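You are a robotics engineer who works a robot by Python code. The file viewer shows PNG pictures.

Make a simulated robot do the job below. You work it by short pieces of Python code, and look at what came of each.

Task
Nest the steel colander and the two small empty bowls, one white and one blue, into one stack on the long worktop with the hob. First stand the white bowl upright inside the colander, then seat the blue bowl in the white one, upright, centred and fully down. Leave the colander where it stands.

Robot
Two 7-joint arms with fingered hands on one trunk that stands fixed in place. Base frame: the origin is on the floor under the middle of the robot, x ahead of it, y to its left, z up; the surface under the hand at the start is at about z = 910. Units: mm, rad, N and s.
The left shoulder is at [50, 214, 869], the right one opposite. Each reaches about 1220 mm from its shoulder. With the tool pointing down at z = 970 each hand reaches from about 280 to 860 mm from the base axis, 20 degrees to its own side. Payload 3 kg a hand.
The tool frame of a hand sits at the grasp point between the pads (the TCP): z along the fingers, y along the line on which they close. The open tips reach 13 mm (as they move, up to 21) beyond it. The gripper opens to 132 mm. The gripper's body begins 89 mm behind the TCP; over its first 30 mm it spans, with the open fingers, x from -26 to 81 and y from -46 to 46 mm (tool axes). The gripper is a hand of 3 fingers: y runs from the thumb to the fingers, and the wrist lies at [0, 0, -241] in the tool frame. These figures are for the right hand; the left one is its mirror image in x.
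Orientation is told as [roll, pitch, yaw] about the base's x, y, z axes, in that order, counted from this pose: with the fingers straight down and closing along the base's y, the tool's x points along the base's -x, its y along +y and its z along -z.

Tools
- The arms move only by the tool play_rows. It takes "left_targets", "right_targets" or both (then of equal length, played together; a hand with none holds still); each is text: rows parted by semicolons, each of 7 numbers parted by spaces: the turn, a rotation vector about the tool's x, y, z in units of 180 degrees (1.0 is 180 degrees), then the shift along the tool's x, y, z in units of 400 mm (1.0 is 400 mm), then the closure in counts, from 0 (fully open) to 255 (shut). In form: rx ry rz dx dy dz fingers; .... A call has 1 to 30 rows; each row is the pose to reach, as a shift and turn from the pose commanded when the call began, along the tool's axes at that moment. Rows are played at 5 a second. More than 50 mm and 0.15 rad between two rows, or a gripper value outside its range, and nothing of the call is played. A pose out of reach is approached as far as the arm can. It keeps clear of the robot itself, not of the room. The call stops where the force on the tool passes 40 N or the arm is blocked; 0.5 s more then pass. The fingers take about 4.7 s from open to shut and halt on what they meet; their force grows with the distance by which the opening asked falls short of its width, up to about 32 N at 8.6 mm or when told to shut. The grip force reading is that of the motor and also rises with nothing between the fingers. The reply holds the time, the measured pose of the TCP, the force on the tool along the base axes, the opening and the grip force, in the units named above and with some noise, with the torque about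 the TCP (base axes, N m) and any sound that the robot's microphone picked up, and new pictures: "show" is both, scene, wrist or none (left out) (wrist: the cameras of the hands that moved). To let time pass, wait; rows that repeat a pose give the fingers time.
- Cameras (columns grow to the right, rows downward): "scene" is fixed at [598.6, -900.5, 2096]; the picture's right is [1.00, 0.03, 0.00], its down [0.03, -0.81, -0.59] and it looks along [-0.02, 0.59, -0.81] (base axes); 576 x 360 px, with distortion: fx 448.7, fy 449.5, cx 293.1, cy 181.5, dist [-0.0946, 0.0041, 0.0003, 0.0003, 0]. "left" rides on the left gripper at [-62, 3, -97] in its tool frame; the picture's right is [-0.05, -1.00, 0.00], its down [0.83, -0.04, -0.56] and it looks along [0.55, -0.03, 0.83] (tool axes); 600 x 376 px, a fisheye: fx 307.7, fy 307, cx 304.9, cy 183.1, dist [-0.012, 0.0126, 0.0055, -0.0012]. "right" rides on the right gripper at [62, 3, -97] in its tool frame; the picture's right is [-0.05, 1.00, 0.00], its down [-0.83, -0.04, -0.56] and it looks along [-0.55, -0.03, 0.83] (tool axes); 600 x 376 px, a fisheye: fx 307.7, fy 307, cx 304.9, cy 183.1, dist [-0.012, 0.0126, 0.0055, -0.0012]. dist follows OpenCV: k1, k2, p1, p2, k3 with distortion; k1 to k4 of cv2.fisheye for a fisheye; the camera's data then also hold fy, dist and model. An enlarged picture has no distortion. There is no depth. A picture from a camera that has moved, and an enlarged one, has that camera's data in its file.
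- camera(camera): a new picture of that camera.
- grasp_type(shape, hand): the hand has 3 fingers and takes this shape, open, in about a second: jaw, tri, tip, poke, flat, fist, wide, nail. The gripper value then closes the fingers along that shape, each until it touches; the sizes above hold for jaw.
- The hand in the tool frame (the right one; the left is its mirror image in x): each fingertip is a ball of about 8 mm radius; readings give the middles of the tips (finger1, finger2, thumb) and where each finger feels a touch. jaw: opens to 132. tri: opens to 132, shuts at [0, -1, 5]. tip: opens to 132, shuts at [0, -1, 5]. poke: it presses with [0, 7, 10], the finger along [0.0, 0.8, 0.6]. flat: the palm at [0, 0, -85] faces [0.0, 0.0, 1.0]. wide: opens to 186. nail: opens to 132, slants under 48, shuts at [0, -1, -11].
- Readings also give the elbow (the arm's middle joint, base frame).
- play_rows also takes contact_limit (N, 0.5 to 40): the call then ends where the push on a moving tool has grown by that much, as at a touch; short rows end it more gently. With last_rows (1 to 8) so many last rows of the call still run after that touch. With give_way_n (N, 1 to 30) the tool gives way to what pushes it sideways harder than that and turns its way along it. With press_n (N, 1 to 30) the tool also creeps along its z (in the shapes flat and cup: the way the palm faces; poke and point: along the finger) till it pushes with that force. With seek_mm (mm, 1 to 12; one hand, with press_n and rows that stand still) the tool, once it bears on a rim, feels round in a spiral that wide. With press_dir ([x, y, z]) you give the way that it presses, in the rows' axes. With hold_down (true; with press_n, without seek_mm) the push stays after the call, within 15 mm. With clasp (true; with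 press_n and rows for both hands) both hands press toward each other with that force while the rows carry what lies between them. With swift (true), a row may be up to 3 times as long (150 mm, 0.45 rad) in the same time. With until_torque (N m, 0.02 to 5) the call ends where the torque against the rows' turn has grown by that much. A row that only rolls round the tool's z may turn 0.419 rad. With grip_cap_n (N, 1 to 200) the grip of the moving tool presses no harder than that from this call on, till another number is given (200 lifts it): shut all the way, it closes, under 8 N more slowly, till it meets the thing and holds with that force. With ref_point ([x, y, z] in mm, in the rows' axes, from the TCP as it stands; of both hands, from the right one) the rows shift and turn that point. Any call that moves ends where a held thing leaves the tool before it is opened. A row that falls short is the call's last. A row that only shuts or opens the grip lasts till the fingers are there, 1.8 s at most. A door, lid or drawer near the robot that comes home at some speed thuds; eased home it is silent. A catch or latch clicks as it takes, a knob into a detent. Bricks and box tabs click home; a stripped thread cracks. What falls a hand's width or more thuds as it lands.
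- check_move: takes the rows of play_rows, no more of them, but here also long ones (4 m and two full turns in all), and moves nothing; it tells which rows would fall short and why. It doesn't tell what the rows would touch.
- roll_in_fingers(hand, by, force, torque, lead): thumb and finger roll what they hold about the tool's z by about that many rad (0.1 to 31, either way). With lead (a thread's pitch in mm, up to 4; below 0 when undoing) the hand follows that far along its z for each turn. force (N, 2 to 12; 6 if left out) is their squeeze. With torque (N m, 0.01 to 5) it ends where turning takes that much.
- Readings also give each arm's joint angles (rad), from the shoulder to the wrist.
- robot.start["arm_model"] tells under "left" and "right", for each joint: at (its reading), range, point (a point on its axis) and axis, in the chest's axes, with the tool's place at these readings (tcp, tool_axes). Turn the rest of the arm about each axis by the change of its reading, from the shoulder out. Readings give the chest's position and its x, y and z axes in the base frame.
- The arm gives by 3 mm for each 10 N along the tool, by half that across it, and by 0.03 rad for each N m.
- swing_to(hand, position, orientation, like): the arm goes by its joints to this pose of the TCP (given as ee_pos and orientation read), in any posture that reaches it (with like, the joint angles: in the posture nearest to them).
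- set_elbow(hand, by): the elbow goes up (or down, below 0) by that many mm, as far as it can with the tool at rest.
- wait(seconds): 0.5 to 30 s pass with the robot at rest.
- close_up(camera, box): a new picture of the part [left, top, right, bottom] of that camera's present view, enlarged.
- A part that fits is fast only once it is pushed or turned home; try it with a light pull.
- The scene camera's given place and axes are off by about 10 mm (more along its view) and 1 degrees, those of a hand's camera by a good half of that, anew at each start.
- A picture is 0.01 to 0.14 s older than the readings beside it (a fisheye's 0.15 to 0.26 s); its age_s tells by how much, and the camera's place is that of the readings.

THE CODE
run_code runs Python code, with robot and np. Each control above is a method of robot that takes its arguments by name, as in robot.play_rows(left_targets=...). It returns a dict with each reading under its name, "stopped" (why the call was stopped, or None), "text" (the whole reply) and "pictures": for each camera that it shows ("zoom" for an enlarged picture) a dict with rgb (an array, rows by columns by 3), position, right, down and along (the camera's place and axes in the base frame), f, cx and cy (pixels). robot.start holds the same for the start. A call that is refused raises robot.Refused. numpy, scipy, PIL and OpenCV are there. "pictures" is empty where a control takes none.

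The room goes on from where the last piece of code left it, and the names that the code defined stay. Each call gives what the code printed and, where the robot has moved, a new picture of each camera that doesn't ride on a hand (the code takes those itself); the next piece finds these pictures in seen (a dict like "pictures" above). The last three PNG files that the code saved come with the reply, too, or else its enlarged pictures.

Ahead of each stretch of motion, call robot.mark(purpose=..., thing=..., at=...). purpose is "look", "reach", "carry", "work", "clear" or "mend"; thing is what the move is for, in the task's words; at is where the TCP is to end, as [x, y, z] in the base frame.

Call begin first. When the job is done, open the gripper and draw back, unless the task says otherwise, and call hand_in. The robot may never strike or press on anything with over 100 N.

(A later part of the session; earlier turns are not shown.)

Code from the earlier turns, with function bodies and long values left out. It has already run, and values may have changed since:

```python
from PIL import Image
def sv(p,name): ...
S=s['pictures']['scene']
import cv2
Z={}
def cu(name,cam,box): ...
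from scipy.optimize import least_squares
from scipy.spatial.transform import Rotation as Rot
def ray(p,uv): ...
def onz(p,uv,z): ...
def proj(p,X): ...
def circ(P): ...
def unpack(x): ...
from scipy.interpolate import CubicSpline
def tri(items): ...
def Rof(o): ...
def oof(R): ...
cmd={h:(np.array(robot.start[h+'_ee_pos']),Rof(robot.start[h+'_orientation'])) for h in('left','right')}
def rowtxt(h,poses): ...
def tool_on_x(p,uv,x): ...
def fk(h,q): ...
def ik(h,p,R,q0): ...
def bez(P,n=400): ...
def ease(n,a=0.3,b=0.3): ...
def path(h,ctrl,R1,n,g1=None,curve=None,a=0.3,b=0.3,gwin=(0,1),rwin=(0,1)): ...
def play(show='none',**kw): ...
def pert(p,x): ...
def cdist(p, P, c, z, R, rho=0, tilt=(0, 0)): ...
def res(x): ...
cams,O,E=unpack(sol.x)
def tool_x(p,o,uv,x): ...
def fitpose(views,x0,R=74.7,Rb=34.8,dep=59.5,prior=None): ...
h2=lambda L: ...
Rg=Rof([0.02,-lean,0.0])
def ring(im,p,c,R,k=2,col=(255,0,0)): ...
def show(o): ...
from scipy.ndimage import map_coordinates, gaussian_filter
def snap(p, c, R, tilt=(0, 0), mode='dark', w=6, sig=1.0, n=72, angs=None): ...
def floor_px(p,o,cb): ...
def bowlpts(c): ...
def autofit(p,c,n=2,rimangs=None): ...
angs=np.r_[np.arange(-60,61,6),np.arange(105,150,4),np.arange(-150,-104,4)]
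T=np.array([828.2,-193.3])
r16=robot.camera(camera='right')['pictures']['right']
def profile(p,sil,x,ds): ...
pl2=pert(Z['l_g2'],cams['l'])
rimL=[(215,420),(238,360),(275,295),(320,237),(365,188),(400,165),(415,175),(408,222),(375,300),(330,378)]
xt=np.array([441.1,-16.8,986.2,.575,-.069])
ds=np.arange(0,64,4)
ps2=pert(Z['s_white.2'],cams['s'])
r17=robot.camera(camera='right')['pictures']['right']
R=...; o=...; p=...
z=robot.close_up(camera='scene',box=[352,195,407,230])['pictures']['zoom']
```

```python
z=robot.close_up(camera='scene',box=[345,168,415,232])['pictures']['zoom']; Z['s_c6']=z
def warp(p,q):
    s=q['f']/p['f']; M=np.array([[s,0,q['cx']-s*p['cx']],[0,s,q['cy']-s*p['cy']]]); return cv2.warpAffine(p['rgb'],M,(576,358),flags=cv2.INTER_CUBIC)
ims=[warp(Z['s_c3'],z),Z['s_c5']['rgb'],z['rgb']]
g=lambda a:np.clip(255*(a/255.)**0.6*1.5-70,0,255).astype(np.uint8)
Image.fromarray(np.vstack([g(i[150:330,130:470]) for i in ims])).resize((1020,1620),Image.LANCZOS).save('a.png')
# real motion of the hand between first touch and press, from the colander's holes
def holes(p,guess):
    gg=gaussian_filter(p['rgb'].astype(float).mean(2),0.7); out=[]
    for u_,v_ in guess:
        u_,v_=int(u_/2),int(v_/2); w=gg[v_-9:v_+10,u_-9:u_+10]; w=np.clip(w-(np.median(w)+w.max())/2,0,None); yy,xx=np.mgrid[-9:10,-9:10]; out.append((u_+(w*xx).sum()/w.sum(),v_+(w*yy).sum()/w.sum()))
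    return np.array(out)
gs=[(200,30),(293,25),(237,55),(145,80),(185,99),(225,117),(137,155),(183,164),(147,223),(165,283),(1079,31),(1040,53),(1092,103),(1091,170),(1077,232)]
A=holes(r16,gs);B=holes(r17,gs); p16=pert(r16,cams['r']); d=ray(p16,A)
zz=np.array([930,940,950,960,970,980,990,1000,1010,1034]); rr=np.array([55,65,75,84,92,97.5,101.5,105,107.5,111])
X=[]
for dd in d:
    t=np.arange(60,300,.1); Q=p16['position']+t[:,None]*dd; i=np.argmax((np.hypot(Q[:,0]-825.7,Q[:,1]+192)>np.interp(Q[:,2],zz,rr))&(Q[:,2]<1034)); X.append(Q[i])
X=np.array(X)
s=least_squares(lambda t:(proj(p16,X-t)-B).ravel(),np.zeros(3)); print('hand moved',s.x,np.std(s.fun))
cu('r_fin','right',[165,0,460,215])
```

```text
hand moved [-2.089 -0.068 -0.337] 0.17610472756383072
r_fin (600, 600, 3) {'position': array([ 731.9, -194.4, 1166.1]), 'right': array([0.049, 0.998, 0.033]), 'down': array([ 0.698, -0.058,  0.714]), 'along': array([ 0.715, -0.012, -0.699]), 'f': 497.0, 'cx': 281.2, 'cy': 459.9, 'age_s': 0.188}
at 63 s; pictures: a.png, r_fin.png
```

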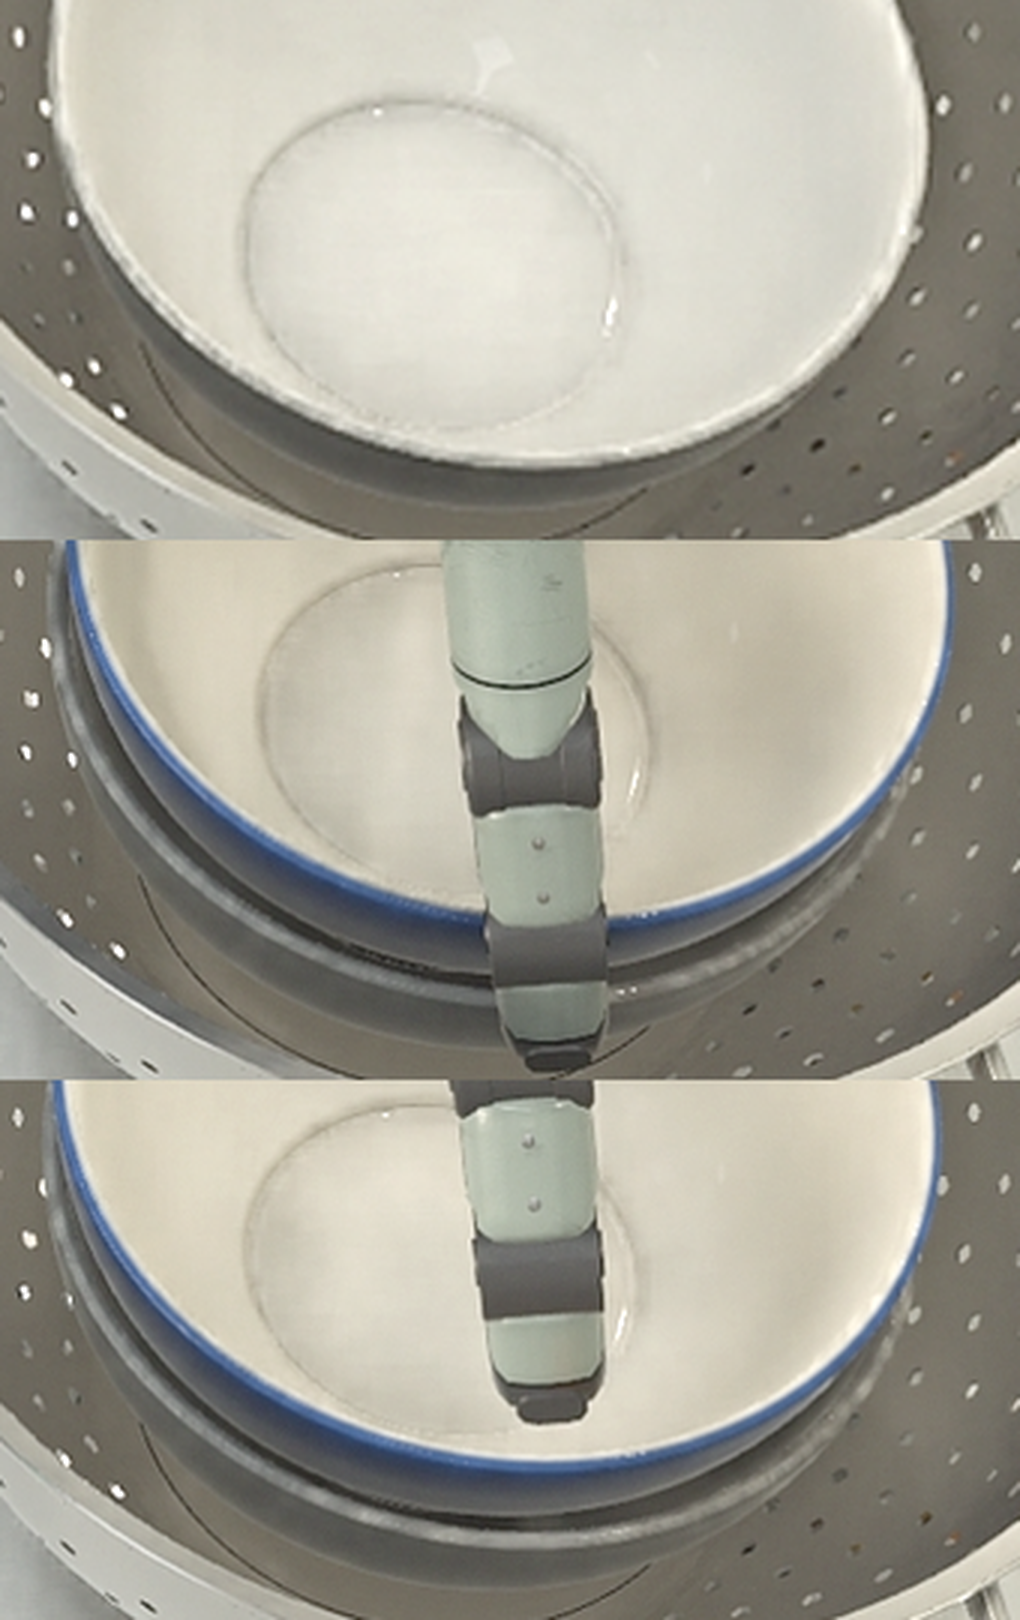

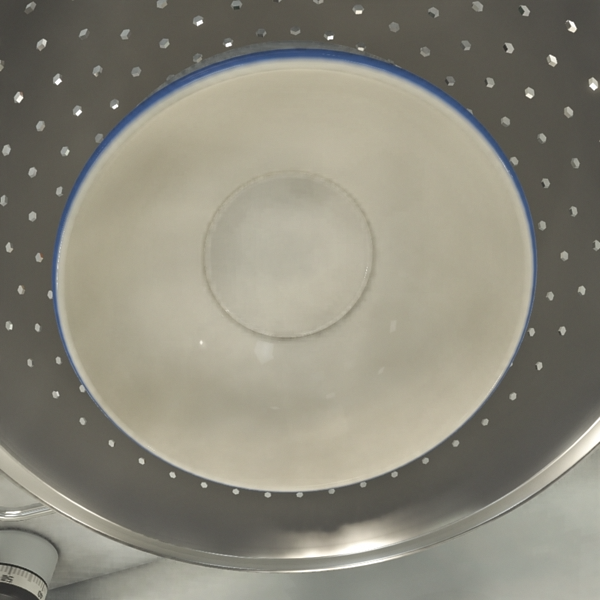

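```python
robot.mark(purpose='clear',thing='blue bowl',at=[600,-260,1170])
p,R=cmd['right']
o=play(right=path('right',[p+[-35,-5,40],[600,-260,1170]],Rg,10,g1=0,gwin=(0.2,0.9),a=0.2))
z=robot.close_up(camera='scene',box=[335,148,435,243])['pictures']['zoom']; Z['s_end']=z
Image.fromarray(z['rgb']).resize((1152,716),Image.LANCZOS).save('a.png')
r19=robot.camera(camera='right')['pictures']['right']
Image.fromarray(r19['rgb']).resize((1200,752),Image.LANCZOS).save('r.png')
S2=robot.camera(camera='scene')['pictures']['scene']
Image.fromarray(np.vstack([S['rgb'],S2['rgb']])).resize((1152,1440),Image.LANCZOS).save('s.png')
```

```text
stopped: None
time_s: 64.9
right_ee_pos: [600.2, -260.3, 1169.3]
right_orientation: [0.019, -0.21, -0.003]
right_contact_force: [-0.5, -1.3, -0.6]
right_moment: [0.02, 0.01, -0.01]
right_grip_width: 186.0
right_grip_force: 0.0
right_shape: wide
right_fingertips: [[12.1, 103.1, -13.1], [-11.7, 103.3, -13.5], [0.0, -102.3, -16.1]]
right_joint angles: [0.061, 0.086, 0.03, 0.293, -0.021, 0.501, -1.653]
right_elbow: [289.5, -244.7, 1470.5]
right joints allow a turn about the tool's z of: [4.887, -1.571]
at 65 s; pictures: scene, a.png, r.png, s.png
```

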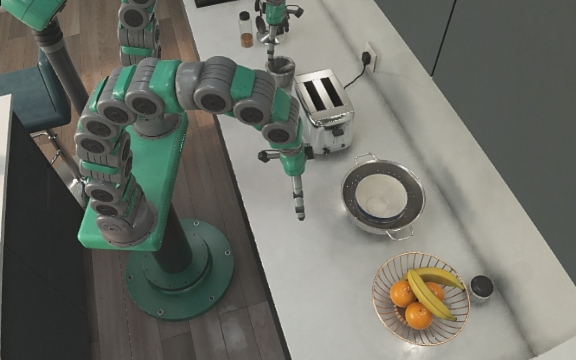

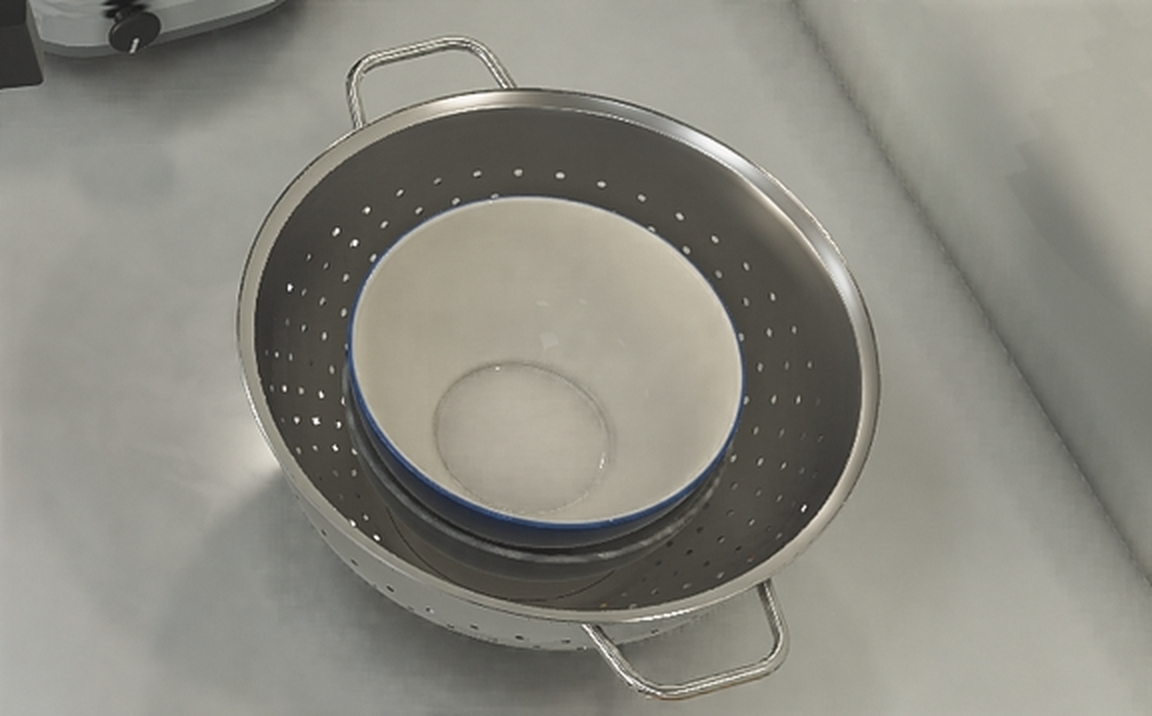

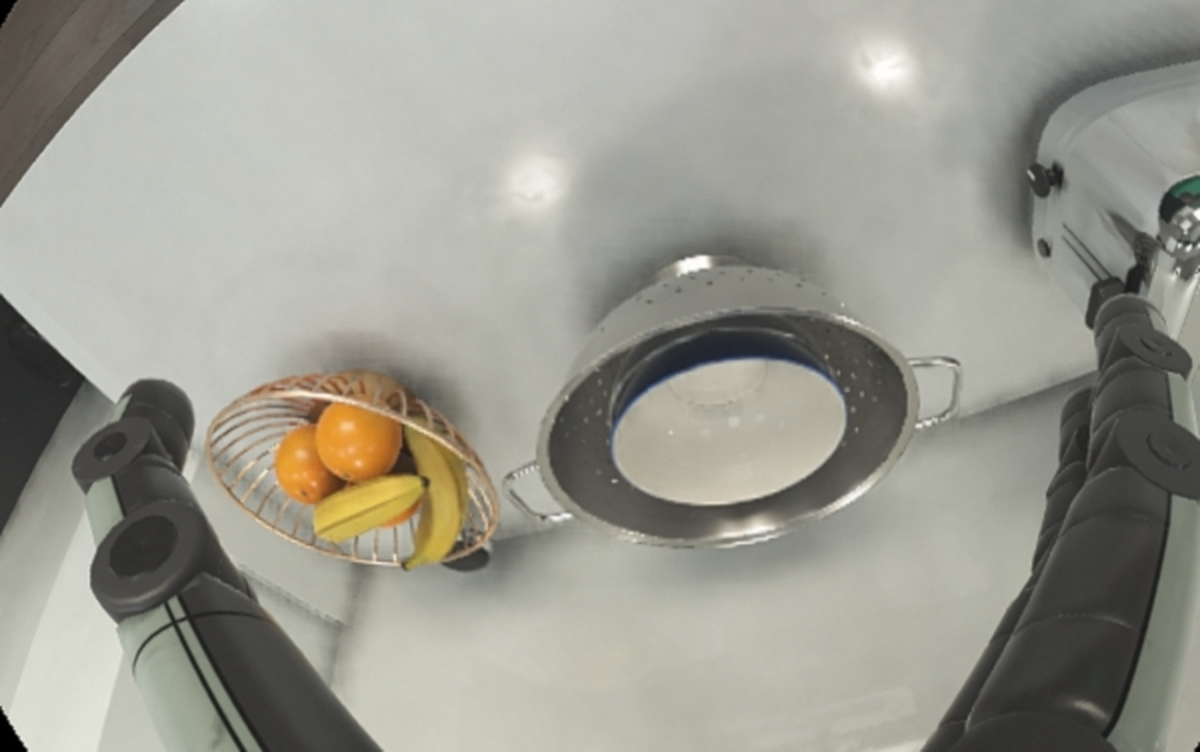

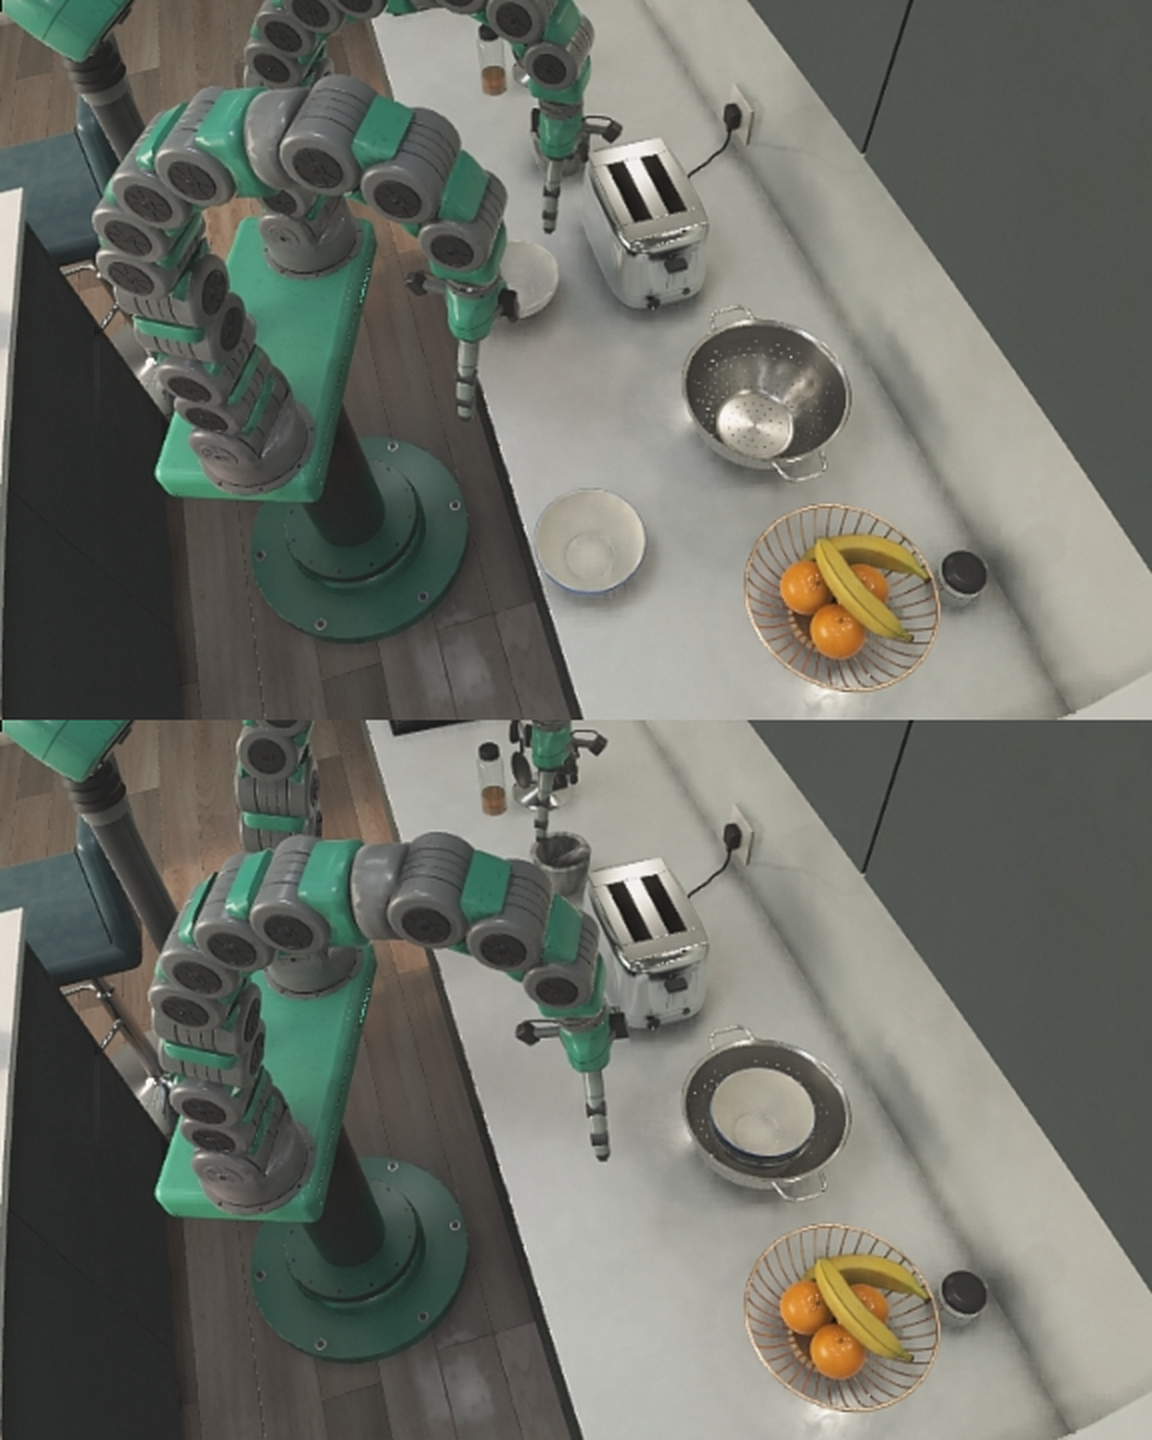

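Request:
hand_in()

```text
Handed in.
```

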